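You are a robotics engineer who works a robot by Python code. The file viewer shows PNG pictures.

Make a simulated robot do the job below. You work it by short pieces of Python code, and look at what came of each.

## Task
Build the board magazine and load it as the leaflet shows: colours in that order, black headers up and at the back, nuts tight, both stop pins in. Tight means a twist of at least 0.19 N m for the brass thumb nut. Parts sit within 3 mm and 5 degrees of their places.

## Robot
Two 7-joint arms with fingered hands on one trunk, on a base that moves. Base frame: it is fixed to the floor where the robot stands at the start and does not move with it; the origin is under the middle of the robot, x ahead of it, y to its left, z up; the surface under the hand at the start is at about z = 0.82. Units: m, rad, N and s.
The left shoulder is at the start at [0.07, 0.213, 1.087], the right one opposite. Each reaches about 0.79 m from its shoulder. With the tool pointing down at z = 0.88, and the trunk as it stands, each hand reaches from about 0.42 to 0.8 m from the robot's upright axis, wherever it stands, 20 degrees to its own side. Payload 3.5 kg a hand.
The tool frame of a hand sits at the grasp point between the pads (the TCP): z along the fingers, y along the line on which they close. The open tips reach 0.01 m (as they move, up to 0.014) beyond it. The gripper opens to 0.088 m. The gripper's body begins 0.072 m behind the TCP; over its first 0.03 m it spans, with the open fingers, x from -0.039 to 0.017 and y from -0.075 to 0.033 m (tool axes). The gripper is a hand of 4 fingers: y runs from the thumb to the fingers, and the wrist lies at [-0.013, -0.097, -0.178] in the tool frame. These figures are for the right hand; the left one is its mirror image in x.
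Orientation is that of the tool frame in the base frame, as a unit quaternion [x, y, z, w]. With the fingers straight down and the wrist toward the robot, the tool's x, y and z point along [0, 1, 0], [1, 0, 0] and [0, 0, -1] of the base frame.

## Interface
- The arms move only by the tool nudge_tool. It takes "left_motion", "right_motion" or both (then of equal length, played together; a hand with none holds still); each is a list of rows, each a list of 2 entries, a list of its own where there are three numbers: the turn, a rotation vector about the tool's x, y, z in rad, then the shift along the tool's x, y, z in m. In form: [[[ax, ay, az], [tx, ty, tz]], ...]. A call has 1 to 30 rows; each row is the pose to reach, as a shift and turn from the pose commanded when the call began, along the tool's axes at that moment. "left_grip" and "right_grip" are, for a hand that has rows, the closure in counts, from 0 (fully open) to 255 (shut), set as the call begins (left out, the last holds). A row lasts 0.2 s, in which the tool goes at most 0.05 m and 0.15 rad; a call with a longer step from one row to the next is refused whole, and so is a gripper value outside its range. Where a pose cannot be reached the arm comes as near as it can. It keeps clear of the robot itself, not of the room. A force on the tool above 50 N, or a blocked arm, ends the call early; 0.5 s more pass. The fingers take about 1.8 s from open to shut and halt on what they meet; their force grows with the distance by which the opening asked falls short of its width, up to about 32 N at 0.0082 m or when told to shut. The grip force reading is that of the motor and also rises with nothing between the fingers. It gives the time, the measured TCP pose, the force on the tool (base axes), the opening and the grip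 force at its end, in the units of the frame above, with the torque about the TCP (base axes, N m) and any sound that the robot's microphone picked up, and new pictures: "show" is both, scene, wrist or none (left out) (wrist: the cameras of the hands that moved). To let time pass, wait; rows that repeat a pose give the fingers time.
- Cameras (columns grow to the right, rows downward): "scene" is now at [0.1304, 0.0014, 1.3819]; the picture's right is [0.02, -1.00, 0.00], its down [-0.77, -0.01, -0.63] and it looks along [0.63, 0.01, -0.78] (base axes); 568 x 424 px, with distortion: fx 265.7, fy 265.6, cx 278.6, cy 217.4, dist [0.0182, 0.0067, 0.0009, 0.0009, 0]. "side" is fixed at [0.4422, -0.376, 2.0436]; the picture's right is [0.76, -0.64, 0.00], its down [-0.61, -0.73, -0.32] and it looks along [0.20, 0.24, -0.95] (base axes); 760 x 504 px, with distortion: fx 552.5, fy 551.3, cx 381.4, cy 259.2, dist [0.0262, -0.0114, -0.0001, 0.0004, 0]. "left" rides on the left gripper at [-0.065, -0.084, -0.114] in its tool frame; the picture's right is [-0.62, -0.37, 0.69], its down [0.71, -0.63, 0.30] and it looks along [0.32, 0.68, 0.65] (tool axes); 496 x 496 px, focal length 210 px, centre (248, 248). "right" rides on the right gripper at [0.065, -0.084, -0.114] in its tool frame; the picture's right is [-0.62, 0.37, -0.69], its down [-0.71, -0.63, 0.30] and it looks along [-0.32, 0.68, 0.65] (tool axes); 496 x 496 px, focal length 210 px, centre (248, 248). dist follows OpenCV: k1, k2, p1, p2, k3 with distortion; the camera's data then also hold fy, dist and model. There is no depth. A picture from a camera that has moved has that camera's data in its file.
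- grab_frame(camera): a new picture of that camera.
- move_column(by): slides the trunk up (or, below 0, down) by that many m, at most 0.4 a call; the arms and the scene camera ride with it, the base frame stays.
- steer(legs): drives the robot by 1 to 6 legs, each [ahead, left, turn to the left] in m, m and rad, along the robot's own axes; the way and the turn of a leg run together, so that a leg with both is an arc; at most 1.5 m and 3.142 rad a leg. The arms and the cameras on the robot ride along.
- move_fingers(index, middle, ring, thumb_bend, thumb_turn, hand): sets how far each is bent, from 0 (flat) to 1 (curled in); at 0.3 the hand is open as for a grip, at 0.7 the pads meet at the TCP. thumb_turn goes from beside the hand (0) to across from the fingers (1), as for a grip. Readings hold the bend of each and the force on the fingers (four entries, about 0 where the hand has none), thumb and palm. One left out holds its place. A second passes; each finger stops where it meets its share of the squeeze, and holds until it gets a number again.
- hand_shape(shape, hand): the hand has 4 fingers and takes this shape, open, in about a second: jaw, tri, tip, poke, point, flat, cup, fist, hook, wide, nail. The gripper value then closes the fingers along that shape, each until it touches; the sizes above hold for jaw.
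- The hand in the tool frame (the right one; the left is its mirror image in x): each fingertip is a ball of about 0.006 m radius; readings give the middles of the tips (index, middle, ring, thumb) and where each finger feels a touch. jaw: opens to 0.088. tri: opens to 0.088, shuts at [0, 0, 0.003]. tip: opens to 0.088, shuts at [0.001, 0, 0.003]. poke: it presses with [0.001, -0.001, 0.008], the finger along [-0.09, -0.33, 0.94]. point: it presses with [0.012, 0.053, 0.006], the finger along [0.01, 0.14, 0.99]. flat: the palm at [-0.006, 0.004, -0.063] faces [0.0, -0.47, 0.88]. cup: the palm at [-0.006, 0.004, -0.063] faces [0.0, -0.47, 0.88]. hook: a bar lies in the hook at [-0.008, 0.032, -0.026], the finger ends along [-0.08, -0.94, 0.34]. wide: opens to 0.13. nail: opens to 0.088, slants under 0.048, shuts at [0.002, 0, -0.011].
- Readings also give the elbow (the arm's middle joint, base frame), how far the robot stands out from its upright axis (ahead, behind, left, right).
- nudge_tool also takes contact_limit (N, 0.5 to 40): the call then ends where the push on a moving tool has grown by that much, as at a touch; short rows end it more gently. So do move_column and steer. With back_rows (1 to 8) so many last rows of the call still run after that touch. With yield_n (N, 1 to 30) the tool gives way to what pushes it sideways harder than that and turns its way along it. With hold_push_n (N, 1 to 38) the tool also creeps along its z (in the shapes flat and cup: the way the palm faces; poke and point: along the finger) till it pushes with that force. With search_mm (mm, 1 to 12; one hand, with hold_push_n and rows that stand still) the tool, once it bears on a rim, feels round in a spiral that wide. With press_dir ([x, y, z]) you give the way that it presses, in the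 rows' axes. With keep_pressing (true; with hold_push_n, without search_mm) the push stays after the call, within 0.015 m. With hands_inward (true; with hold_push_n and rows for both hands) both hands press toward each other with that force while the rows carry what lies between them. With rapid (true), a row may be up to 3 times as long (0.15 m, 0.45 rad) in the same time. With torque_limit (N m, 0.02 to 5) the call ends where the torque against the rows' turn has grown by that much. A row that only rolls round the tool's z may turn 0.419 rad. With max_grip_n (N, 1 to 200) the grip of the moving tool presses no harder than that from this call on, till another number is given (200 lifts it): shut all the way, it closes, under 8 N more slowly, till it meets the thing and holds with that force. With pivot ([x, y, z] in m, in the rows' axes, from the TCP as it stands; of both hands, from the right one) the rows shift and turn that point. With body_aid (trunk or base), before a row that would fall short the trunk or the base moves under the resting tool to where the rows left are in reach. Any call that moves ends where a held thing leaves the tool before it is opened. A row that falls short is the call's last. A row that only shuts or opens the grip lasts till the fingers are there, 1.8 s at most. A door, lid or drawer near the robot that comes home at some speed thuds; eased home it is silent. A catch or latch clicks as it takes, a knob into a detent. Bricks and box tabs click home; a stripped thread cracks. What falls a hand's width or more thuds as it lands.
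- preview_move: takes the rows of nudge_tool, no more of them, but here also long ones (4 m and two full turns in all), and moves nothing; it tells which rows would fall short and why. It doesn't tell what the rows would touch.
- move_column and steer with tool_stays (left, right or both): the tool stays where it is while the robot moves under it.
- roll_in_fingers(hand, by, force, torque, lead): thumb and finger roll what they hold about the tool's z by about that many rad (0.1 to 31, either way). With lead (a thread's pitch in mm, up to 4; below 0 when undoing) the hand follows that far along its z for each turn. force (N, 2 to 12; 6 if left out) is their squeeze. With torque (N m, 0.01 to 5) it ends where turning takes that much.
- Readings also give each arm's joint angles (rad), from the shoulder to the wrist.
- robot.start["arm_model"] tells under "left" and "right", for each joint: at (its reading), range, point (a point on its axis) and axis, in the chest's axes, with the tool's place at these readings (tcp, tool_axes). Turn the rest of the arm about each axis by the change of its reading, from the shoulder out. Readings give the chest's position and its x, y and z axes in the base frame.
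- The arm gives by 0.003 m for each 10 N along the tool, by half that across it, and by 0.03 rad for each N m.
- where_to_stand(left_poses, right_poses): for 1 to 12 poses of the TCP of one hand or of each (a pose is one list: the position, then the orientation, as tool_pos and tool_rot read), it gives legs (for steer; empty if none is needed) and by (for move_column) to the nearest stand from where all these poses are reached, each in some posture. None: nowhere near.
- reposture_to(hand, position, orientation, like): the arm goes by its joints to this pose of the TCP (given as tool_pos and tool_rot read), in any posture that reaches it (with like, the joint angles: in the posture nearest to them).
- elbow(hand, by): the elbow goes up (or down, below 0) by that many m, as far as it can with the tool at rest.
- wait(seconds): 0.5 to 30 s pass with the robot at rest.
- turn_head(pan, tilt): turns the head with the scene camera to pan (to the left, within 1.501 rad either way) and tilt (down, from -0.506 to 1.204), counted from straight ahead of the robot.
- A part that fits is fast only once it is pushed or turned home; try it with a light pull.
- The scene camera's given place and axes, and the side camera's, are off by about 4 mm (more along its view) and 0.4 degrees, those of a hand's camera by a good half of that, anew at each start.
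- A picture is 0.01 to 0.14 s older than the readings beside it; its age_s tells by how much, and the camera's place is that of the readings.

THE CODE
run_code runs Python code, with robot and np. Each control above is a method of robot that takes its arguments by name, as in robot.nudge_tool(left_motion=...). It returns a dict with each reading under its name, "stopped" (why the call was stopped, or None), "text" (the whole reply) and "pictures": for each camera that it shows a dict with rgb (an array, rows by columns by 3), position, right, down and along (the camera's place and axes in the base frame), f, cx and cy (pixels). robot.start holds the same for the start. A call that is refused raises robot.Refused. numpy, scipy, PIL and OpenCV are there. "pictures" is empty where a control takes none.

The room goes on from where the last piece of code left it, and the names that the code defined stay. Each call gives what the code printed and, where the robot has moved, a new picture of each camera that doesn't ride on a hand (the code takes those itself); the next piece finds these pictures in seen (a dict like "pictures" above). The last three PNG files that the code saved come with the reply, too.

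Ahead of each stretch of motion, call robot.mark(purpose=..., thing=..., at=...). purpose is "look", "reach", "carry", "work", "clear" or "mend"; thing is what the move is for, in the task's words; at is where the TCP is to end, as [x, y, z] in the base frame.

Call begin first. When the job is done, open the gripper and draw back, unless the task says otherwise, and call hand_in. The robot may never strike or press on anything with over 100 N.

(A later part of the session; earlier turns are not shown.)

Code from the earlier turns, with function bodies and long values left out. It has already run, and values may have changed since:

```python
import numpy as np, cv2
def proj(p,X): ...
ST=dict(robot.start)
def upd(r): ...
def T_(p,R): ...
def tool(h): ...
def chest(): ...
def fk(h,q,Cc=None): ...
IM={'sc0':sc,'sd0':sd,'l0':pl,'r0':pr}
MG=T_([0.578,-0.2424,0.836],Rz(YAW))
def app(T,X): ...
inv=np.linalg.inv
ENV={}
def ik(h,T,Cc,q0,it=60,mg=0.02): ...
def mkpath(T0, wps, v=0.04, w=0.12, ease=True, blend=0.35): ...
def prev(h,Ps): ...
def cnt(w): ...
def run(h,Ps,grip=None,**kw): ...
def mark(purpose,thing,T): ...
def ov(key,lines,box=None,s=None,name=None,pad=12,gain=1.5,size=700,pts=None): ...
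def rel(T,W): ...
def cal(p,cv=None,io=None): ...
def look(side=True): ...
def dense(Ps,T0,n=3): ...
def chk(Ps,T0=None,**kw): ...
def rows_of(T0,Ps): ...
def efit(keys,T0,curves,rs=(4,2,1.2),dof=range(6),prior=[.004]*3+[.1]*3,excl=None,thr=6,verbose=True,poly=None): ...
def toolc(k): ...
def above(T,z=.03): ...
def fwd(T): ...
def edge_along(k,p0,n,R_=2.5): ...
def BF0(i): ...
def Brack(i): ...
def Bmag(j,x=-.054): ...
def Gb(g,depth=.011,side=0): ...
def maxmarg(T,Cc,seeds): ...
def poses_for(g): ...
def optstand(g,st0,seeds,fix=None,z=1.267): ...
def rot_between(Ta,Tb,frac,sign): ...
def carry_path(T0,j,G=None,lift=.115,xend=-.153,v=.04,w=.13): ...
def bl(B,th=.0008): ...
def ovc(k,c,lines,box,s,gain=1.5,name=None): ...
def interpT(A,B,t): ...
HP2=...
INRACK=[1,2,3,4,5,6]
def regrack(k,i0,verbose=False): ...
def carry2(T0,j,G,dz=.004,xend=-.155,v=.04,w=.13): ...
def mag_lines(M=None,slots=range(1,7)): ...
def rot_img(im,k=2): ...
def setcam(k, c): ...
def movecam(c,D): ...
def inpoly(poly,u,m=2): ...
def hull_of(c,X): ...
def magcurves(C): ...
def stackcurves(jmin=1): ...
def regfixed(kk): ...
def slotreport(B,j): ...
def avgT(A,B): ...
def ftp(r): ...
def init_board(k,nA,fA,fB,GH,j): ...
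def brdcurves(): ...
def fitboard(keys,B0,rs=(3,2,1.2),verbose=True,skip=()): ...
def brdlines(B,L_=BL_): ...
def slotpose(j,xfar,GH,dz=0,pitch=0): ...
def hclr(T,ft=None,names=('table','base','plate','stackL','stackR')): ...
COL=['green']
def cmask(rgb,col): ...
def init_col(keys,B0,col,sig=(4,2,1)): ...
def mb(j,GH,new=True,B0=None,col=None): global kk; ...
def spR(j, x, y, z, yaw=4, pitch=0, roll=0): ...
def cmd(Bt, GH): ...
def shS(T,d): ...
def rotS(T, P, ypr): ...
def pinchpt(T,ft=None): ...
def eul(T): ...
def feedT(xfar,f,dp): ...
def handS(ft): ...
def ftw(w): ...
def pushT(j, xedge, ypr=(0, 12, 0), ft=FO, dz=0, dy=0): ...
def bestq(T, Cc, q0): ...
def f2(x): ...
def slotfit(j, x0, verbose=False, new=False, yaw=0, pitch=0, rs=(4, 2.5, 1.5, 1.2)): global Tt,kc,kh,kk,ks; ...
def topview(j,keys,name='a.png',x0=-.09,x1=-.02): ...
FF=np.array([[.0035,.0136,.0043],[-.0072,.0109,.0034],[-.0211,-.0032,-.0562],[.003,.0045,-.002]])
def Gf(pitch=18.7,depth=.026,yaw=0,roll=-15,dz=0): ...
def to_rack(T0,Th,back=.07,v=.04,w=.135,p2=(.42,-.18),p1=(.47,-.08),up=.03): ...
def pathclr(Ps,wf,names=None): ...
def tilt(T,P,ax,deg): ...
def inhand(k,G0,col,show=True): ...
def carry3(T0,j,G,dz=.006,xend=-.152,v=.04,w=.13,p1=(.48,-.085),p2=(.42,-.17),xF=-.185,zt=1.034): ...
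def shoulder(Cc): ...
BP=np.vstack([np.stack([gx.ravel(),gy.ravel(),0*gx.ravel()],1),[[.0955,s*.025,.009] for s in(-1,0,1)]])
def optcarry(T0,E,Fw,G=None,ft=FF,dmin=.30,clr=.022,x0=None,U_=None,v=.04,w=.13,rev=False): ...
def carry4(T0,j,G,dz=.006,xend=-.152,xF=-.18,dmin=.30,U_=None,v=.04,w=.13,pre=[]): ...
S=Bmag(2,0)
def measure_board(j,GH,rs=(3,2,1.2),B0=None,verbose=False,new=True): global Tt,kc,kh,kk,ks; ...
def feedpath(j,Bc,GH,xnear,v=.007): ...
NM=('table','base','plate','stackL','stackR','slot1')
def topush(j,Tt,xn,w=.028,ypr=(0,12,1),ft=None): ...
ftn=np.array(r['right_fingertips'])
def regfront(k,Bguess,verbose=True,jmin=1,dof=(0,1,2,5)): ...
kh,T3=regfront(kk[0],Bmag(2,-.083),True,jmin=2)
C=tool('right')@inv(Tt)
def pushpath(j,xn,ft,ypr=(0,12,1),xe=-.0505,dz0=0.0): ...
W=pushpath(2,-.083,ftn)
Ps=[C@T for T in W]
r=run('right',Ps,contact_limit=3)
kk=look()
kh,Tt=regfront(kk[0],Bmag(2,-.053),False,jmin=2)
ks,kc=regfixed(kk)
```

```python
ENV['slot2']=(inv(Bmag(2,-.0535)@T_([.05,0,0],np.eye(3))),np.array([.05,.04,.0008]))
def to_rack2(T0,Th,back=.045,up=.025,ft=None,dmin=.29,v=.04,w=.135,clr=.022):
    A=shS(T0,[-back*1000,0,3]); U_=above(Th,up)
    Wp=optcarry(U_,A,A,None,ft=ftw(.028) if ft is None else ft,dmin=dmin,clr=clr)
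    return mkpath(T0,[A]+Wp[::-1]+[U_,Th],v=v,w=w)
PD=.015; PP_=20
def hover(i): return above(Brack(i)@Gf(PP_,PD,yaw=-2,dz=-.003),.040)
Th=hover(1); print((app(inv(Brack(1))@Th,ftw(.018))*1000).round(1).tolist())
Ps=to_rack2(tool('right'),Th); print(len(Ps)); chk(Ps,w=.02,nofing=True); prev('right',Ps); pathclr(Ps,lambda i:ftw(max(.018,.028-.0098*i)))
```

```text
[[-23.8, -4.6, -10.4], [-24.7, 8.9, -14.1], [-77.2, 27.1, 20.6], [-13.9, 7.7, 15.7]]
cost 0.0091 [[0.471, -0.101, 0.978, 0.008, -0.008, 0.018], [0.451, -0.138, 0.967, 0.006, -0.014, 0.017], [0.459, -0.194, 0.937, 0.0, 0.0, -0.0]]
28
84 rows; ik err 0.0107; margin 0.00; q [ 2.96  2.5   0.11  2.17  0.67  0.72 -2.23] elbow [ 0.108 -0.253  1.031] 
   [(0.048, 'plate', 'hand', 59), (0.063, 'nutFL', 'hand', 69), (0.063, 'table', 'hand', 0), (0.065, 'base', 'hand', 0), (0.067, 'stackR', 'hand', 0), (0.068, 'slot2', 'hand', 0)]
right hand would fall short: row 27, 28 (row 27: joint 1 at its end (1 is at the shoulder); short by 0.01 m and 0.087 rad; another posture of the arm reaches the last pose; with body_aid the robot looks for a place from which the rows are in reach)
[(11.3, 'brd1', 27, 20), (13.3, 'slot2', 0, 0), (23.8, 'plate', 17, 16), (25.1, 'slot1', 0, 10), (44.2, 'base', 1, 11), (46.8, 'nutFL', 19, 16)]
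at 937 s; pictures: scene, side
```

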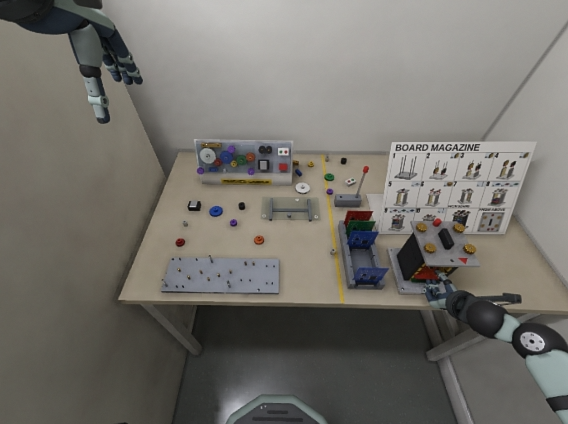

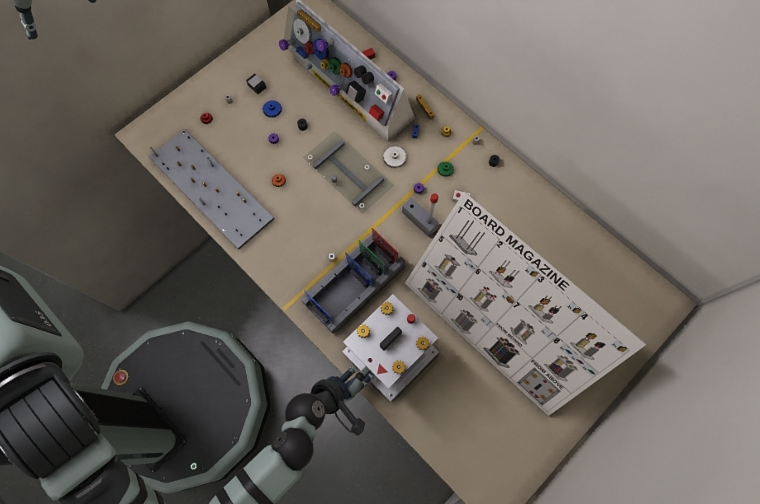

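```python
Tg=Brack(1)@Gf(PP_,PD,yaw=-2)
def tryp(Ps):
    q=chk(Ps+mkpath(Ps[-1],[Tg],v=.02)+mkpath(Tg,[above(Tg,.12)],v=.03),w=.02,nofing=True); pathclr(Ps,lambda i:ftw(max(.018,.028-.0098*i))); return q
for kw in(dict(back=.05),dict(back=.05,p2=(.42,-.2),p1=(.46,-.11)),dict(back=.07,p2=(.42,-.18),p1=(.47,-.06))):
    Ps=to_rack(tool('right'),Th,up=.025,**kw); print(kw,len(Ps)); tryp(Ps); prev('right',Ps)
q=np.array(ST['right_joint angles'])
for i,T in enumerate(Ps):
    for T2 in dense([T],Ps[i-1] if i else tool('right')): q,e=ik('right',T2,chest(),q,40,.005)
    print(i,q.round(2),fk('right',q,chest())[1][3].round(3))
```

```text
{'back': 0.05} 28
114 rows; ik err 0.0458; margin 0.00; q [ 2.96  1.73 -0.08  2.35  0.46  0.66 -1.55] elbow [ 0.149 -0.362  1.211] 
   [(0.039, 'brd1', 'hand', 95), (0.053, 'plate', 'hand', 0), (0.063, 'table', 'hand', 0), (0.065, 'base', 'hand', 0), (0.067, 'stackR', 'hand', 0), (0.068, 'slot2', 'hand', 0)]
[(11.3, 'brd1', 27, 20), (13.3, 'slot2', 0, 0), (25.3, 'slot1', 0, 10), (40.9, 'plate', 16, 16), (47.8, 'base', 1, 10), (61.6, 'nutFL', 17, 16)]
every row is in reach
{'back': 0.05, 'p2': (0.42, -0.2), 'p1': (0.46, -0.11)} 28
114 rows; ik err 0.0458; margin 0.00; q [ 2.96  1.73 -0.08  2.35  0.46  0.66 -1.55] elbow [ 0.149 -0.362  1.211] 
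   [(0.039, 'brd1', 'hand', 95), (0.053, 'plate', 'hand', 0), (0.063, 'table', 'hand', 0), (0.065, 'base', 'hand', 0), (0.067, 'stackR', 'hand', 0), (0.068, 'slot2', 'hand', 0)]
[(11.3, 'brd1', 27, 20), (13.3, 'slot2', 0, 0), (25.3, 'slot1', 0, 10), (36.6, 'plate', 17, 15), (47.8, 'base', 1, 10), (54.3, 'nutFL', 22, 31)]
every row is in reach
{'back': 0.07, 'p2': (0.42, -0.18), 'p1': (0.47, -0.06)} 28
114 rows; ik err 0.0458; margin 0.00; q [ 2.96  1.73 -0.08  2.35  0.46  0.66 -1.55] elbow [ 0.149 -0.362  1.211] 
   [(0.039, 'brd1', 'hand', 95), (0.053, 'plate', 'hand', 0), (0.063, 'table', 'hand', 0), (0.065, 'base', 'hand', 0), (0.068, 'slot2', 'hand', 0), (0.068, 'stackR', 'hand', 0)]
[(11.3, 'brd1', 27, 20), (13.7, 'slot2', 0, 0), (25.1, 'slot1', 0, 10), (46.1, 'base', 1, 10), (46.1, 'plate', 14, 6), (46.8, 'table', 1, 13)]
right hand would fall short: row 26, 27, 28 (row 26: joint 1 at its end (1 is at the shoulder); short by 0.007 m and 0.105 rad; another posture of the arm reaches the last pose; with body_aid the robot looks for a place from which the rows are in reach)
0 [2.72 2.23 0.21 1.9  0.65 0.53 1.17] [ 0.08  -0.312  1.094]
1 [2.53 2.25 0.32 2.   0.61 0.51 1.15] [ 0.047 -0.314  1.105]
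2 [2.4  2.26 0.4  2.09 0.55 0.54 1.02] [ 0.024 -0.314  1.116]
3 [2.36 2.26 0.41 2.15 0.51 0.57 0.9 ] [ 0.019 -0.315  1.121]
4 [2.32 2.25 0.42 2.2  0.48 0.6  0.77] [ 0.014 -0.317  1.126]
5 [2.28 2.25 0.43 2.24 0.44 0.63 0.63] [ 0.009 -0.317  1.131]
6 [2.25 2.25 0.44 2.29 0.4  0.66 0.5 ] [ 0.005 -0.318  1.134]
7 [2.22 2.26 0.45 2.33 0.37 0.68 0.36] [ 0.001 -0.318  1.138]
8 [2.2  2.26 0.46 2.37 0.34 0.71 0.21] [-0.003 -0.317  1.14 ]
9 [2.19 2.27 0.46 2.41 0.31 0.73 0.07] [-0.005 -0.317  1.14 ]
10 [ 2.22  2.26  0.43  2.42  0.28  0.75 -0.08] [-0.001 -0.317  1.137]
11 [ 2.26  2.25  0.38  2.43  0.25  0.78 -0.23] [ 0.006 -0.317  1.132]
12 [ 2.31  2.25  0.33  2.44  0.22  0.81 -0.38] [ 0.014 -0.317  1.126]
13 [ 2.37  2.24  0.28  2.45  0.2   0.83 -0.53] [ 0.022 -0.317  1.121]
14 [ 2.43  2.23  0.23  2.45  0.19  0.85 -0.66] [ 0.032 -0.317  1.115]
15 [ 2.49  2.22  0.17  2.45  0.18  0.88 -0.79] [ 0.043 -0.317  1.11 ]
16 [ 2.56  2.21  0.12  2.45  0.18  0.9  -0.91] [ 0.055 -0.317  1.106]
17 [ 2.64  2.2   0.06  2.45  0.19  0.92 -1.02] [ 0.069 -0.317  1.102]
18 [ 2.72  2.19 -0.    2.45  0.22  0.95 -1.12] [ 0.083 -0.316  1.098]
19 [ 2.81  2.17 -0.06  2.44  0.26  0.96 -1.2 ] [ 0.098 -0.316  1.097]
20 [ 2.86  2.15 -0.09  2.42  0.3   0.94 -1.28] [ 0.109 -0.318  1.1  ]
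21 [ 2.9   2.13 -0.11  2.39  0.32  0.9  -1.37] [ 0.116 -0.322  1.105]
22 [ 2.93  2.11 -0.13  2.36  0.35  0.85 -1.46] [ 0.123 -0.324  1.11 ]
23 [ 2.96  2.13 -0.11  2.33  0.4   0.81 -1.58] [ 0.127 -0.321  1.105]
24 [ 2.96  2.31  0.04  2.29  0.61  0.79 -1.77] [ 0.117 -0.291  1.065]
25 [ 2.96  2.4   0.11  2.26  0.7   0.76 -1.93] [ 0.113 -0.274  1.048]
26 [ 2.96  2.47  0.15  2.21  0.74  0.73 -2.1 ] [ 0.11  -0.261  1.037]
27 [ 2.96  2.5   0.11  2.17  0.67  0.72 -2.23] [ 0.108 -0.253  1.031]
at 937 s; pictures: scene, side
```

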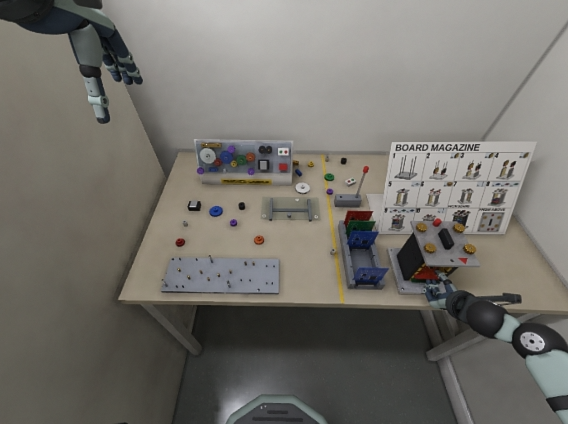

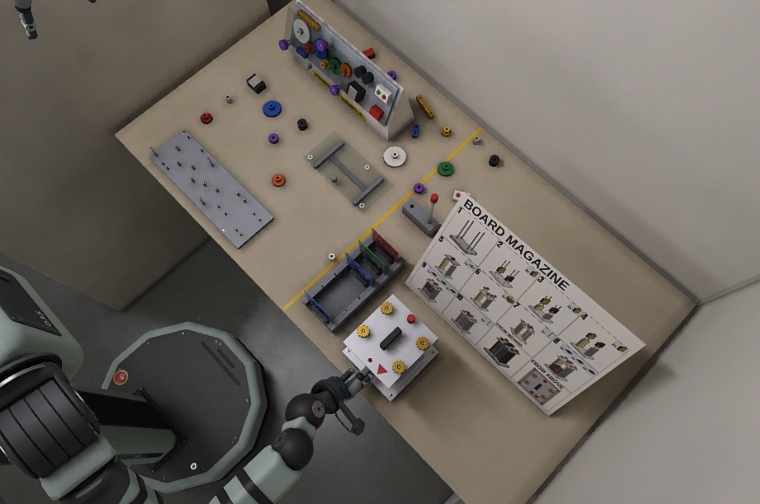

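```python
Ps=to_rack(tool('right'),Th,up=.025,back=.05,p2=(.42,-.2),p1=(.46,-.11))
def prev2(Ps):
    rw=rows_of(tool('right'),Ps); print(len(rw), robot.preview_move(right_motion=rw)['text'].split('\nright fingertips')[0])
prev2(Ps[1::2]+[interpT(Th,Tg,.5),Tg,above(Tg,.04),above(Tg,.08),above(Tg,.12)])
# the same path if the elbow were raised after the back-off
def raise_elbow(q,T,dz):
    Cc=chest(); z0=fk('right',q,Cc)[1][3][2]; q=q.copy()
    for _ in range(400):
        Tf,PP,AA=fk('right',q,Cc); J=np.vstack([np.cross(AA,Tf[:3,3]-PP).T,AA.T]); n=np.linalg.svd(J)[2][-1]
        if fk('right',q+.01*n,Cc)[1][3][2]<PP[3][2]: n=-n
        q,_e=ik('right',T,Cc,q+.02*n,10,.0)
        if fk('right',q,Cc)[1][3][2]>z0+dz: break
    return q
for dz in(.05,.1,.15):
    q=raise_elbow(np.array(ST['right_joint angles']),tool('right'),dz); print(dz,q.round(2)); chk(Ps+mkpath(Ps[-1],[Tg],v=.02)+mkpath(Tg,[above(Tg,.12)],v=.03),q=q,w=.02,nofing=True)
```

```text
19 every row is in reach
0.05 [ 2.82  1.99 -0.09  1.86  0.46  0.47  1.35]
114 rows; ik err 0.0002; margin 0.08; q [ 2.36  1.23  0.3   2.34  0.07  0.66 -1.37] elbow [ 0.223 -0.341  1.322] 
   [(0.039, 'brd1', 'hand', 95), (0.053, 'plate', 'hand', 0), (0.063, 'table', 'hand', 0), (0.065, 'base', 'hand', 0), (0.067, 'stackR', 'hand', 0), (0.068, 'slot2', 'hand', 0)]
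0.1 [ 2.98  1.81 -0.41  1.87  0.3   0.43  1.48]
114 rows; ik err 0.0458; margin 0.00; q [ 2.96  1.73 -0.08  2.35  0.46  0.66 -1.55] elbow [ 0.149 -0.362  1.211] 
   [(0.039, 'brd1', 'hand', 95), (0.053, 'plate', 'hand', 0), (0.063, 'table', 'hand', 0), (0.065, 'base', 'hand', 0), (0.067, 'stackR', 'hand', 0), (0.068, 'slot2', 'hand', 0)]
0.15 [ 2.98  1.81 -0.41  1.87  0.3   0.43  1.48]
114 rows; ik err 0.0458; margin 0.00; q [ 2.96  1.73 -0.08  2.35  0.46  0.66 -1.55] elbow [ 0.149 -0.362  1.211] 
   [(0.039, 'brd1', 'hand', 95), (0.053, 'plate', 'hand', 0), (0.063, 'table', 'hand', 0), (0.065, 'base', 'hand', 0), (0.067, 'stackR', 'hand', 0), (0.068, 'slot2', 'hand', 0)]
at 937 s; pictures: scene, side
```

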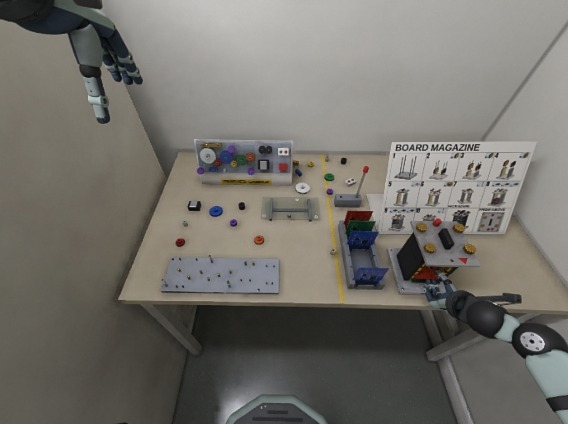

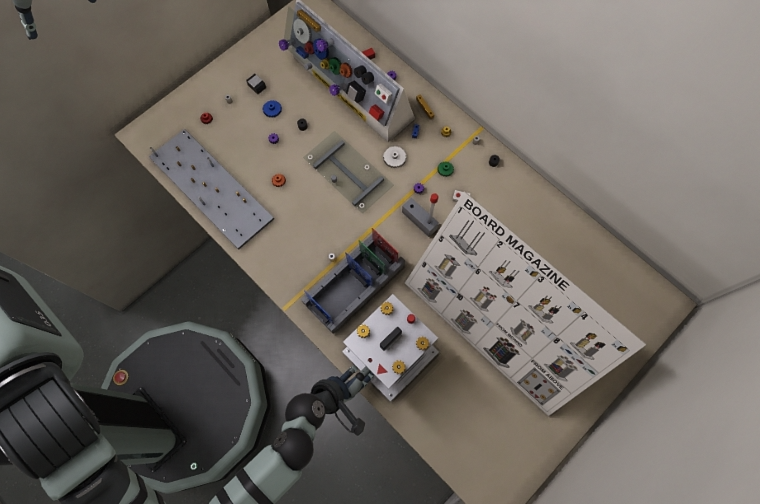

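```python
mark('reach','blue board',Ps[-1]); COL[0]='blue'
r=run('right',Ps,grip=cnt(.018)); ftp(r)
kk=look(); Tt,L=regrack(kk[0],1,True); ftn=np.array(r['right_fingertips'])
print((app(inv(Brack(1))@Tt,ftn)*1000).round(1),(Tt[:3,3]-tool('right')[:3,3])*1000)
ov(kk[0],L,name='a.png',size=800)
```

```text
t 943.7 stopped: None | pos [0.5109, -0.0868, 0.9494] F [-0.3, -0.4, -0.4] M [-0.02, 0.01, -0.01] w 0.0184 ff 0.1
  q [1.92, 1.103, 0.323, 2.182, -0.424, 0.674, -1.62] elbow [0.2702, -0.3193, 1.2915] chest [0.0267, 0.135, 1.2675] fingers [0.1, 0.0, 0.0, 0.1, 0.1, 0.0]
  extra {"right joints allow a turn about the tool's z of": [0.524, -3.142]}
  err mm [ 0.3748 -3.4834  0.5409] deg [ 0.1235 -0.178   0.3143]
t 943.7 bend [0.62, 0.62, 0.95, 0.62, 1.0] tips [[0.0068, 0.015, 0.0029], [-0.0076, 0.0147, 0.0028], [0.0002, -0.0151, 0.0028]] ff [0.1, 0.0, 0.1] w 0.0184 0.1 F [-0.3, -0.4, -0.4]
r229 {'t1': (8, 0.01, 0.1), 'l1': (8, -0.01, 0.1), 'r1': (6, 0.04, 0.06), 't4': (5, 0.77, 0.77), 'l4': (8, 0.29, 0.29), 't5': (5, -0.63, 0.63), 'l5': (8, -0.29, 0.3), 't6': (5, 0.01, 0.06), 'l6': (8, -0.42, 0.61)}
sd [0.29 0.2  0.3  1.86 1.7  5.26]
[[-26.1  -4.7  -8.7]
 [-27.1   9.3 -11.9]
 [-67.   28.7  21. ]
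 [-16.4   9.2  17. ]] [-0.944   1.8422 -0.7158]
r229 box (123, 201, 281, 358) s 5
at 944 s; pictures: scene, side, a.png
```

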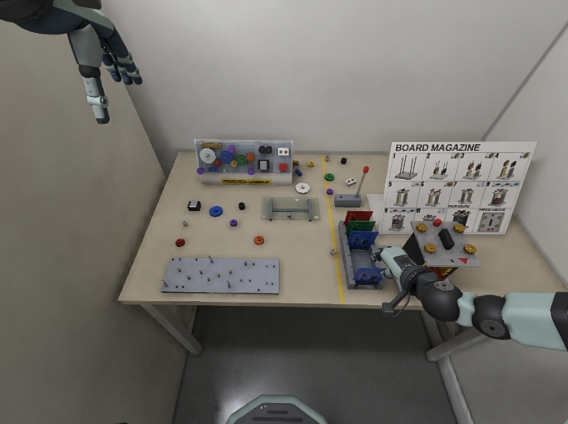

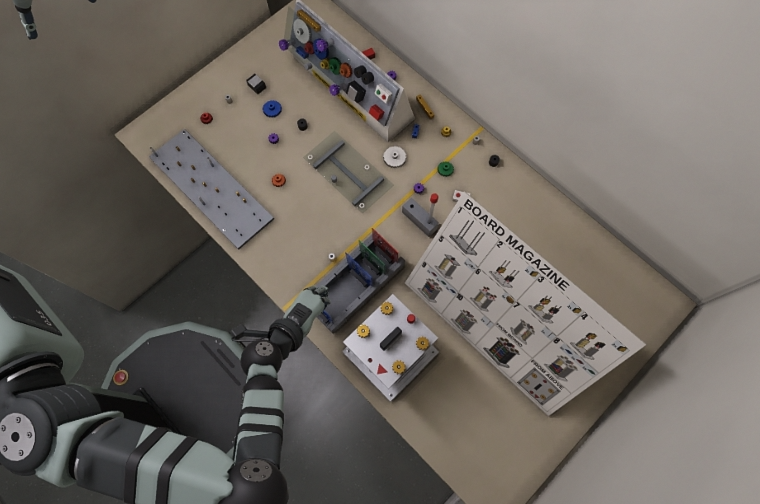

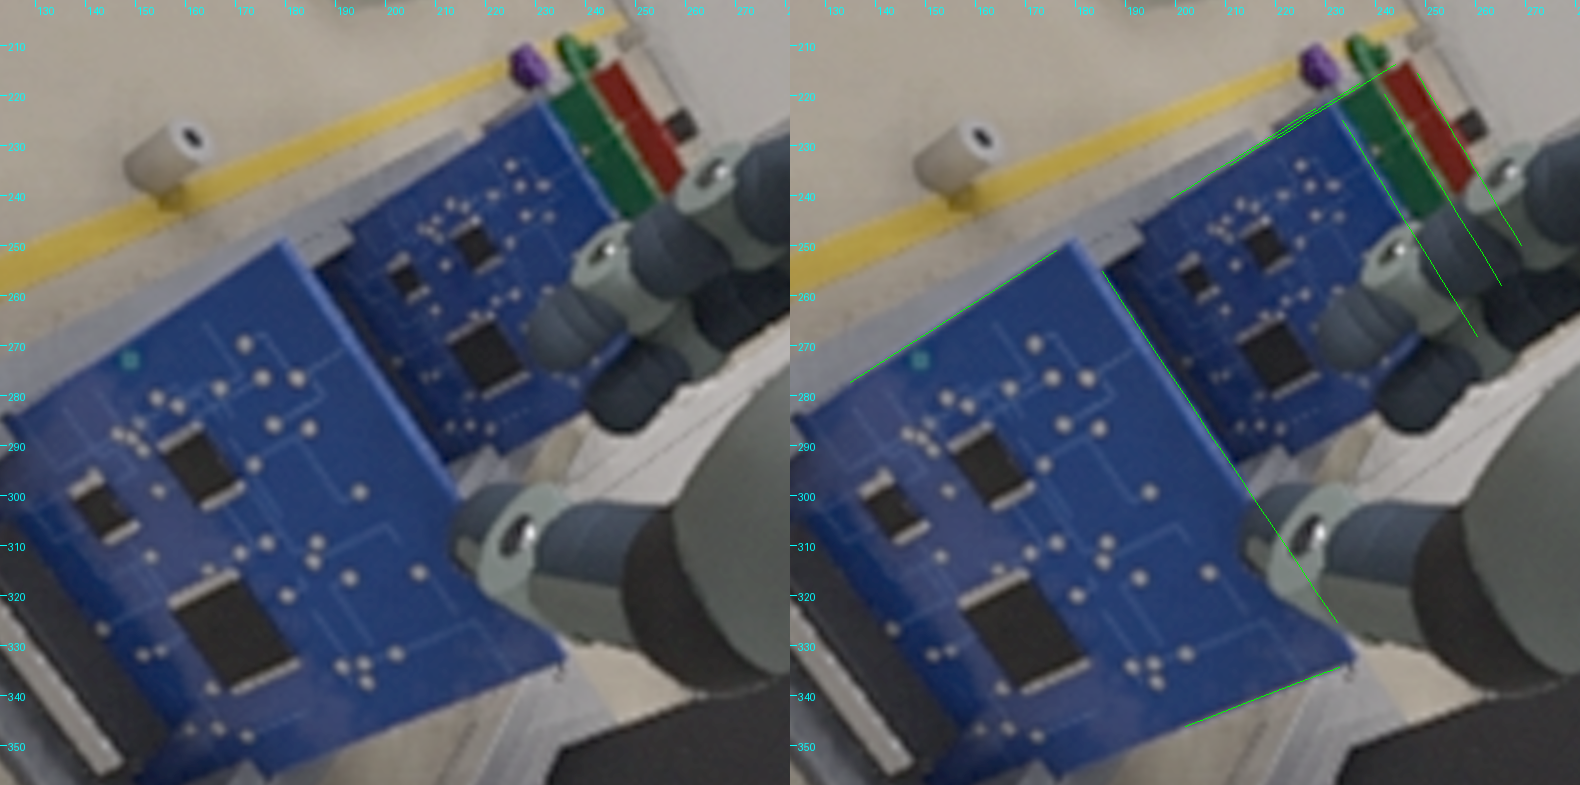

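```python
def graspT(i,ftn,gap=0,depth=PD):
    G=Gf(PP_,depth,yaw=-2); X=app(G,ftn); G=G.copy(); G[0,3]+=depth-X[:2,0].mean(); G[2,3]+=-.0068-gap-X[0,2]; return Brack(i)@G
def descend(i):
    global C,Ps,r
    C=tool('right')@inv(Tt); W=mkpath(Tt,[graspT(i,ftn,.003,.004),graspT(i,ftn,0.0002)],v=.011,w=.05); Ps=[C@T for T in W]
    for T in W: print((app(inv(Brack(i))@T,ftn[[0,3]])*1000).round(1).tolist())
    mark('reach',COL[0]+' board',Ps[-1]); r=run('right',Ps); ftp(r); print(r.get('right_touch'))
descend(1)
kk=look(); Tt,L=regrack(kk[0],1); print((app(inv(Brack(1))@Tt,ftn)*1000).round(1))
ov(kk[0],L,name='a.png',size=700)
```

```text
[[-22.0, -4.9, -8.8], [-12.3, 8.9, 16.9]]
[[-14.4, -5.3, -9.1], [-4.6, 8.5, 16.6]]
[[-5.3, -5.8, -9.3], [4.4, 8.1, 16.4]]
[[3.8, -6.2, -9.0], [13.5, 7.7, 16.7]]
[[11.4, -6.3, -7.9], [21.2, 7.5, 17.9]]
[[15.4, -6.3, -7.0], [25.1, 7.5, 18.7]]
t 946.0 stopped: None | pos [0.5086, -0.0823, 0.9081] F [0.3, -0.5, 0.4] M [-0.02, -0.03, 0.02] w 0.0184 ff 0.0
  q [1.709, 1.011, 0.354, 2.072, -0.613, 0.667, -1.663] elbow [0.2938, -0.3038, 1.2623] chest [0.0265, 0.1352, 1.2674] fingers [0.1, 0.0, 0.1, 0.1, 0.1, 0.1]
  extra {"right joints allow a turn about the tool's z of": [0.698, -3.142]}
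  err mm [-0.4426  2.5524  0.244 ] deg [-0.0047  0.0916 -0.2352]
t 946.0 bend [0.62, 0.62, 0.95, 0.62, 1.0] tips [[0.0068, 0.015, 0.0029], [-0.0076, 0.0147, 0.0028], [0.0002, -0.0151, 0.0028]] ff [0.1, 0.0, 0.1] w 0.0184 0.0 F [0.3, -0.5, 0.4]
None
[[ 16.3  -7.4  -5.3]
 [ 15.6   6.7  -8.5]
 [-24.2  26.8  24.2]
 [ 26.1   6.4  20.4]]
r230 box (161, 189, 305, 342) s 4
at 946 s; pictures: scene, side, a.png
```

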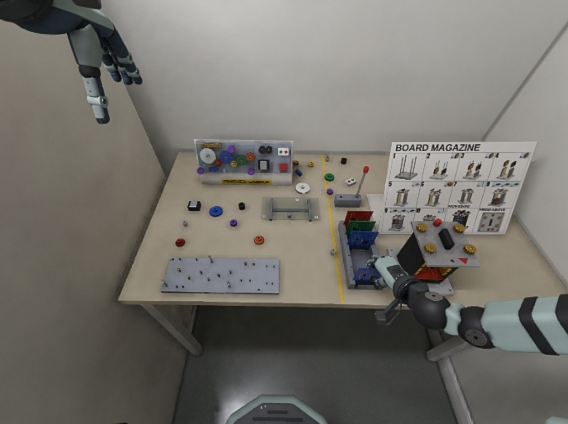

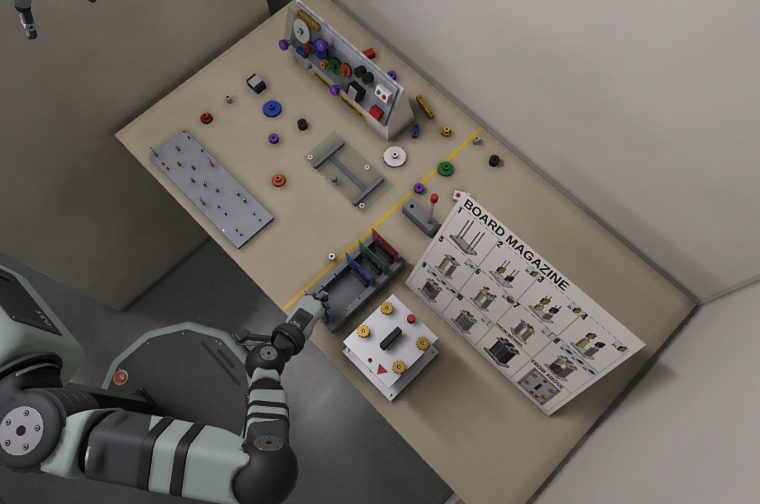

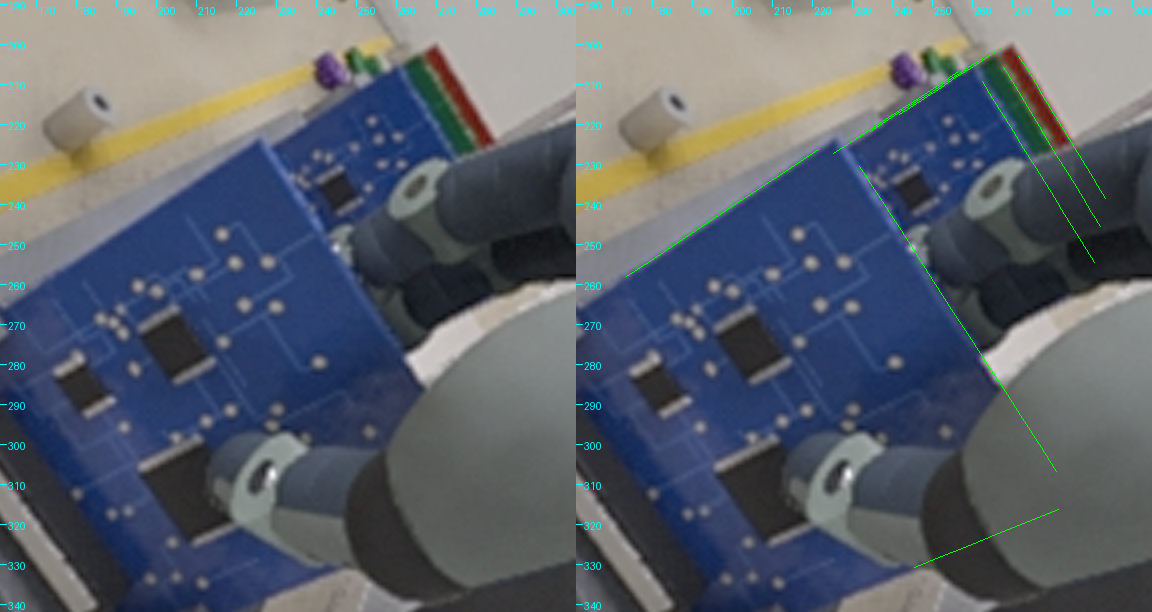

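```python
r=upd(robot.move_fingers(index=.65,middle=.69,thumb_bend=.78,hand='right')); ftp(r); print(r.get('right_touch'))
ftn=np.array(r['right_fingertips']); print((app(inv(Brack(1))@Tt,ftn)*1000).round(1).tolist())
kk=look(); G0=inv(Brack(1))@Tt
ok=r['right_finger forces'][4]>6 and np.linalg.norm(r['right_wrist_force'])<4
if ok:
    ENV.pop('brd1'); INRACK.remove(1); T0=tool('right'); Ps=[above(T0,l/1000) for l in(3,9,18,29,42,60,80,97,108)]
    mark('carry','blue board',Ps[-1]); r=run('right',Ps); ftp(r); print(r.get('right_touch'))
    kk=look(); GH=inhand(kk[0],G0,'blue'); print(eul(MG@G0))
```

```text
t 947.3 bend [0.62, 0.65, 0.95, 0.76, 1.0] tips [[0.0047, 0.0135, 0.0044], [-0.0106, 0.0099, 0.0048], [0.0037, 0.0026, -0.0007]] ff [3.7, 2.2, 6.0] w 0.0002 6.2 F [0.2, -0.5, 0.6]
[[0.0061, 0.0094, 0.0028], [-0.0091, 0.0062, 0.0034], None, [0.0017, 0.0073, -0.0004]]
[[18.1, -5.0, -5.0], [19.0, 10.7, -5.6], [-24.2, 26.8, 24.2], [17.0, -1.2, 6.4]]
at 947 s; pictures: scene, side
```

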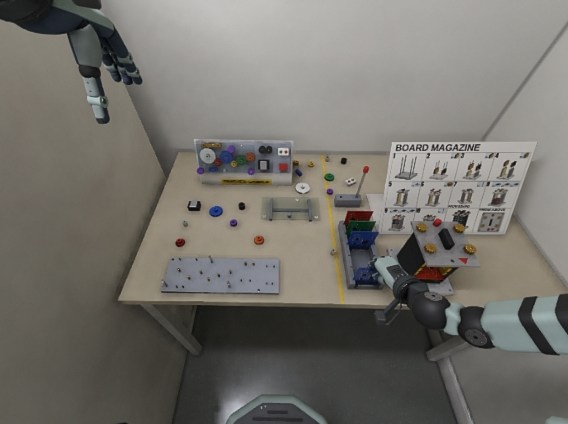

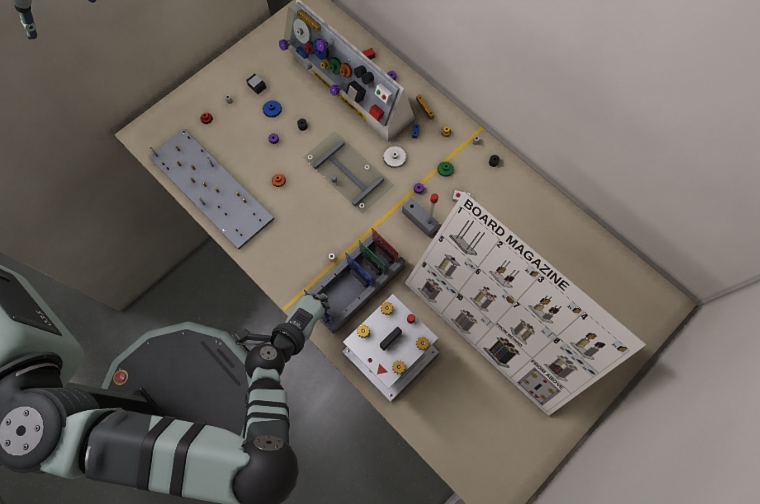

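```python
ENV.pop('brd1'); INRACK.remove(1); T0=tool('right'); Ps=[above(T0,l/1000) for l in(3,9,18,29,42,60,80,97,108)]
mark('carry','blue board',Ps[-1]); r=run('right',Ps); ftp(r); print(r.get('right_touch'))
kk=look(); GH=inhand(kk[0],G0,'blue'); print(eul(MG@G0))
```

```text
t 949.6 stopped: None | pos [0.5076, -0.0819, 1.015] F [-0.3, 0.2, -1.1] M [0.03, 0.04, 0.01] w 0.0002 ff 8.4
  q [2.29, 1.21, 0.267, 2.32, -0.056, 0.665, -1.433] elbow [0.2285, -0.3365, 1.3202] chest [0.0253, 0.1339, 1.2702] fingers [4.0, 4.2, 0.1, 0.0, 8.4, 0.1]
  extra {'right_touch': [[0.0061, 0.0102, 0.0024], [-0.0072, 0.0044, 0.0033], None, [0.0012, 0.0069, 0.0015]], "right joints allow a turn about the tool's z of": [0.349, -2.967]}
  err mm [-1.   0.  -1.2] deg [0.144  0.0116 0.1199]
t 949.6 bend [0.62, 0.66, 0.95, 0.73, 1.0] tips [[0.0047, 0.0135, 0.0044], [-0.0085, 0.0096, 0.004], [0.0024, 0.003, 0.0004]] ff [4.0, 4.2, 8.4] w 0.0002 8.4 F [-0.3, 0.2, -1.1]
[[0.0061, 0.0102, 0.0024], [-0.0072, 0.0044, 0.0033], None, [0.0012, 0.0069, 0.0015]]
tool in board [ -3.4  17.6 -18.3] [[19.1, -5.2, -5.8], [19.3, 8.5, -6.3], [-24.4, 28.3, 19.3], [18.4, 0.5, 4.1]]
r232 box (129, 209, 297, 365) s 4
[ -2.4  20.  -14. ]
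at 950 s; pictures: scene, side, a.png
```

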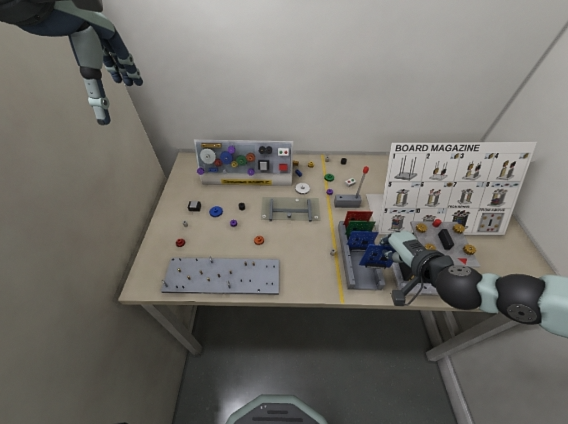

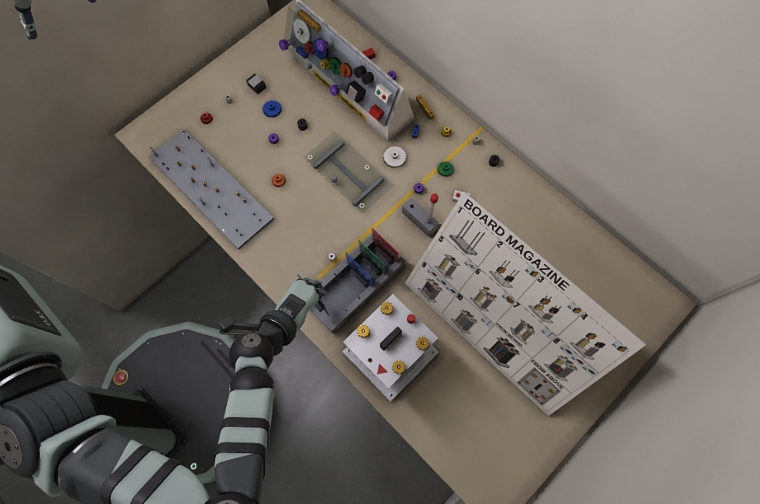

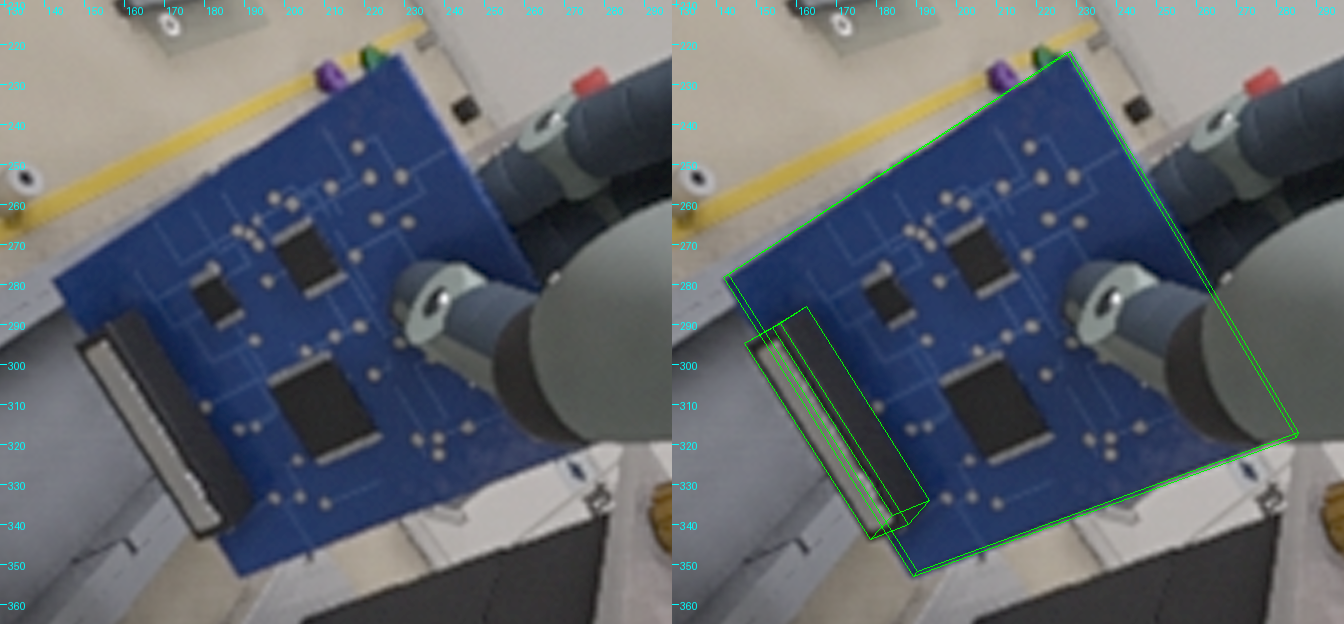

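```python
def carry4(T0,j,G,dz=.004,xend=-.152,xF=-.178,dmin=.29,U_=None,v=.04,w=.13,pre=[],dy=-.002):
    sft=T_([0,dy,dz],np.eye(3)); E=Bmag(j,xend)@sft@G; F_=above(Bmag(j,xF)@sft,.003)@G; U_=above(T0,.008) if U_ is None else U_
    return mkpath(T0,pre+[U_]+optcarry(T0,E,F_,G,dmin=dmin,U_=U_)+[F_,E],v=v,w=w)
Ps=carry4(tool('right'),3,GH); print(len(Ps)); chk(Ps,held=app(inv(GH),BP),w=.002,nofing=True); prev('right',Ps); pathclr(Ps,lambda i:FF)
```

```text
cost 0.0083 [[0.477, -0.118, 0.979, 0.013, 0.001, 0.017], [0.44, -0.157, 0.949, -0.0, -0.008, 0.0], [0.419, -0.205, 0.928, 0.0, -0.001, -0.0]]
26
78 rows; ik err 0.0002; margin 0.02; q [1.7  1.54 0.56 2.16 0.08 0.84 1.42] elbow [ 0.156 -0.365  1.249] 
   [(0.01, 'stackL*', 'held', 77), (0.01, 'stackR*', 'held', 77), (0.017, 'rodFR*', 'held', 77), (0.018, 'rodFL*', 'held', 77), (0.027, 'slot2*', 'held', 77), (0.035, 'plate*', 'held', 42)]
every row is in reach
[(20.2, 'plate', 7, 16), (40.7, 'nutFL', 6, 16), (69.7, 'table', 25, 12), (72.7, 'base', 25, 10), (75.4, 'stackL', 11, 3)]
at 950 s; pictures: scene, side
```

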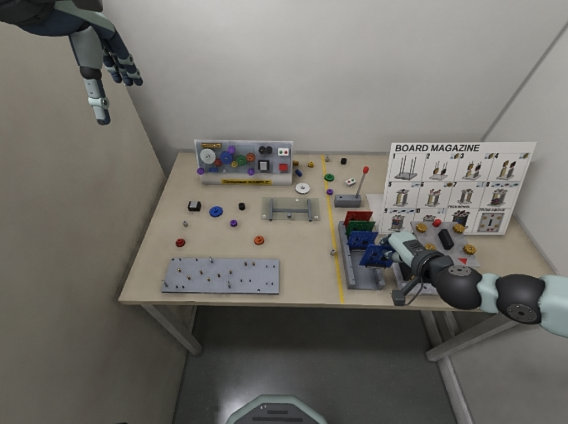

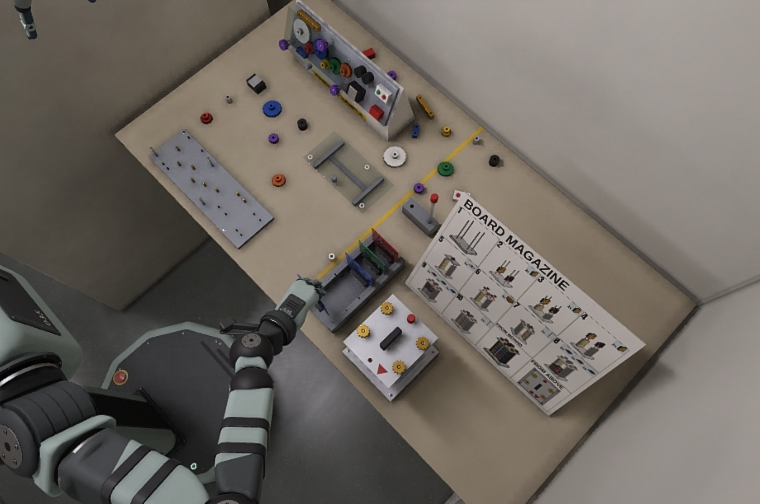

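```python
mark('carry','blue board',Ps[-1])
r=run('right',Ps); ftp(r); print(r.get('right_touch')); S=Bmag(3,0)
B,GH2=mb(3,GH); print(eul(MG@GH2),(app(GH2,np.array(r['right_fingertips']))*1000).round(1).tolist())
```

```text
t 955.9 stopped: None | pos [0.448, -0.2531, 0.9057] F [0.6, -0.8, 0.1] M [-0.01, 0.03, 0.03] w 0.0002 ff 7.9
  q [1.485, 1.567, 0.805, 2.175, 0.129, 0.836, 1.422] elbow [0.1466, -0.3646, 1.246] chest [0.0258, 0.1354, 1.2654] fingers [4.0, 4.2, 0.0, 0.0, 7.7, 0.1]
  extra {'right_touch': [[0.0061, 0.0108, 0.0027], [-0.0076, 0.0045, 0.0026], None, [0.0013, 0.007, 0.0005]], "right joints allow a turn about the tool's z of": [1.571, -0.349]}
  err mm [ 3.0086 -0.6133 -0.7244] deg [-0.0424  0.4271  0.2771]
t 955.9 bend [0.62, 0.67, 0.95, 0.73, 1.0] tips [[0.0047, 0.0135, 0.0044], [-0.0085, 0.0096, 0.004], [0.0024, 0.003, 0.0004]] ff [4.0, 4.2, 7.7] w 0.0002 7.9 F [0.6, -0.8, 0.1]
[[0.0061, 0.0108, 0.0027], [-0.0076, 0.0045, 0.0026], None, [0.0013, 0.007, 0.0005]]
far L [-51.7  39.1   5.3] far R [-50.2 -40.6  -1.2] near L [-151.5   36.8   10.5] near R [-150.  -43.    4.] roll,pitch,yaw deg [4.61 3.05 1.22]
far L [-50.1  39.6   0.6] far R [-48.7 -40.2  -3.3] near L [-149.8   37.6    7.2] near R [-148.5  -42.3    3.3] roll,pitch,yaw deg [2.73 3.78 1.07]
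far L [-49.9  39.7   0.4] far R [-48.7 -40.2  -3. ] near L [-149.7   37.9    6.5] near R [-148.5  -42.     3.1] roll,pitch,yaw deg [2.42 3.55 0.98]
change in hand: pos mm [ 1.77  0.67 -2.17] rot deg [-2.02  0.63 -0.27]
[ -4.9  14.  -20.8] [[19.6, -5.2, -5.8], [20.1, 8.5, -6.9], [-24.7, 30.0, 15.2], [18.4, 0.9, 3.8]]
at 956 s; pictures: scene, side, a.png
```

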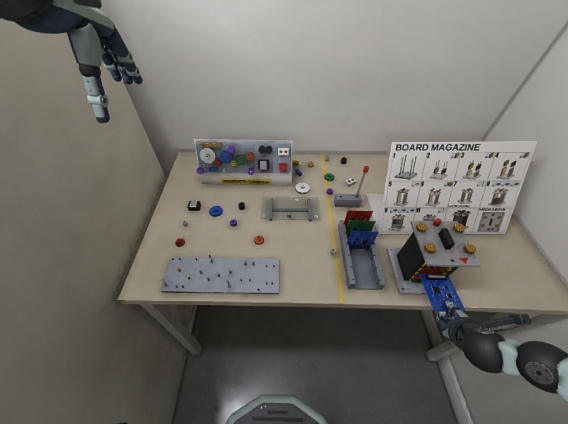

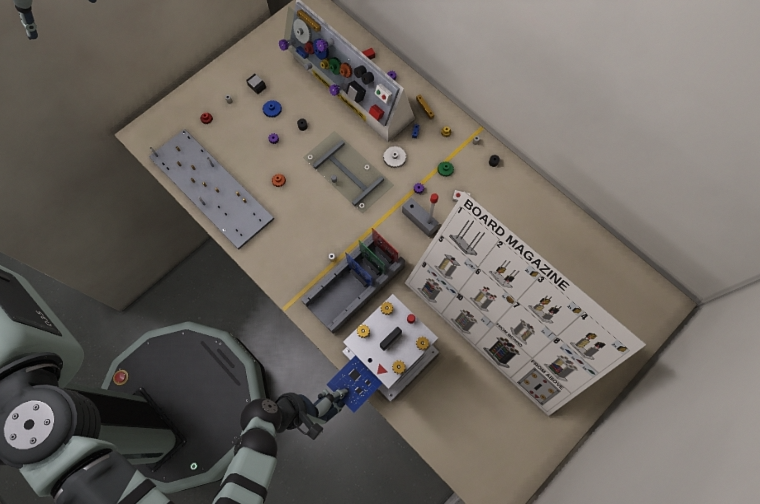

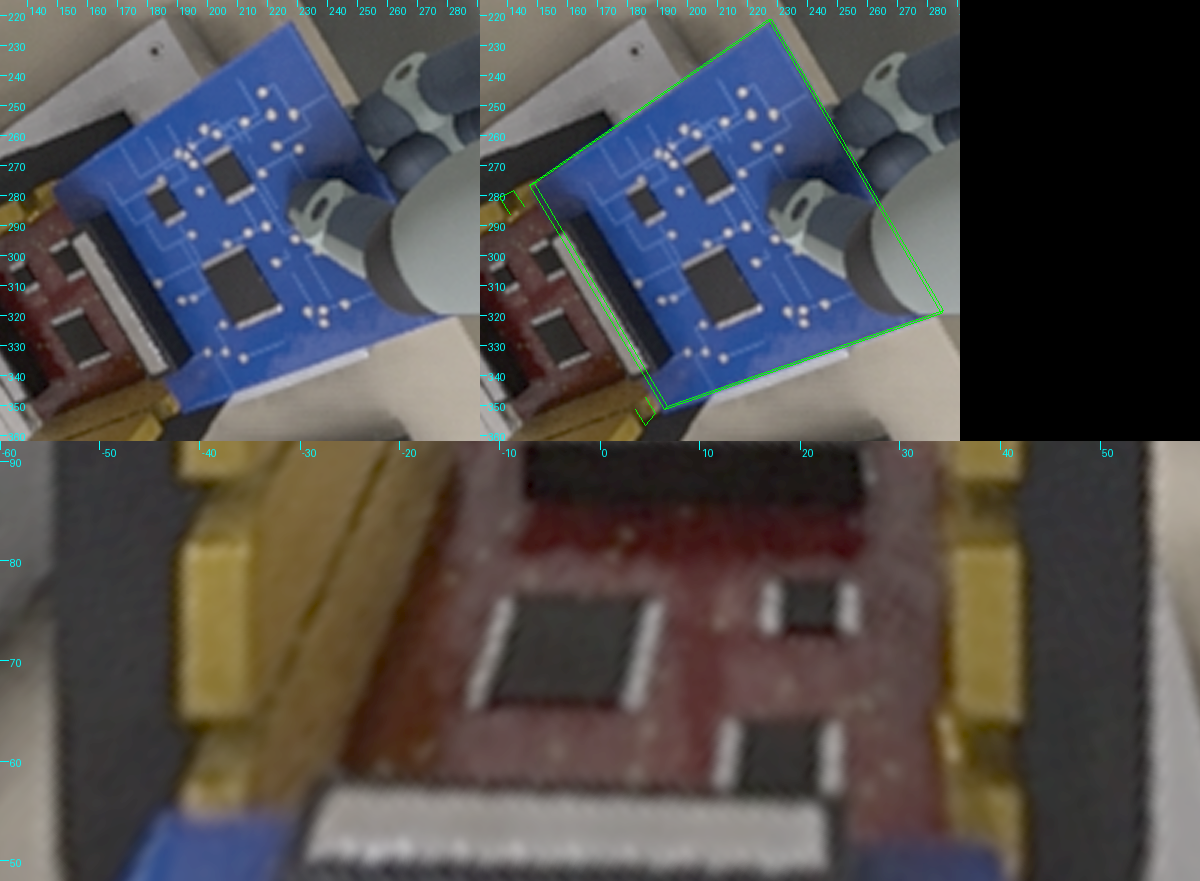

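```python
B2=spR(3,-44.3,-39.8,.9,2,1,0)
Ps=mkpath(tool('right'),[cmd(B2,GH2)],v=.003,w=.025); print(len(Ps))
mark('carry','blue board',Ps[-1])
r=run('right',Ps); ftp(r)
B,GH3=measure_board(3,GH2,rs=(3,2,1.5,1.2))
```

```text
5
t 957.8 stopped: None | pos [0.4492, -0.2528, 0.9057] F [-0.3, 1.3, -0.4] M [0.02, 0.0, 0.02] w 0.0002 ff 7.8
  q [1.436, 1.541, 0.754, 2.162, -0.094, 0.873, 1.271] elbow [0.1542, -0.365, 1.2412] chest [0.0255, 0.1354, 1.2654] fingers [4.1, 4.1, 0.1, 0.1, 7.7, 0.0]
  extra {'right_touch': [[0.0058, 0.0106, 0.0036], [-0.0076, 0.0049, 0.0031], None, [0.0007, 0.0072, 0.0011]], "right joints allow a turn about the tool's z of": [1.745, -0.349]}
  err mm [-2.0088  0.6241  1.7087] deg [ 0.0448 -0.1588 -0.4774]
t 957.8 bend [0.62, 0.67, 0.95, 0.73, 1.0] tips [[0.0047, 0.0135, 0.0044], [-0.0085, 0.0096, 0.004], [0.0024, 0.003, 0.0004]] ff [4.1, 4.1, 7.7] w 0.0002 7.8 F [-0.3, 1.3, -0.4]
far L [-48.3  39.    2.8] far R [-45.9 -41.    2.5] near L [-148.2   36.     4.4] near R [-145.8  -43.9    4.2] roll,pitch,yaw deg [0.16 0.97 1.71]
far L [-48.2  39.    2.4] far R [-46.1 -41.    3. ] near L [-148.2   36.4    3.8] near R [-146.   -43.6    4.4] roll,pitch,yaw deg [-0.47  0.79  1.51]
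change in hand: pos mm [-0.23  0.12  0.25] rot deg [-0.13 -0.08 -0.13]
at 958 s; pictures: scene, side, a.png
```

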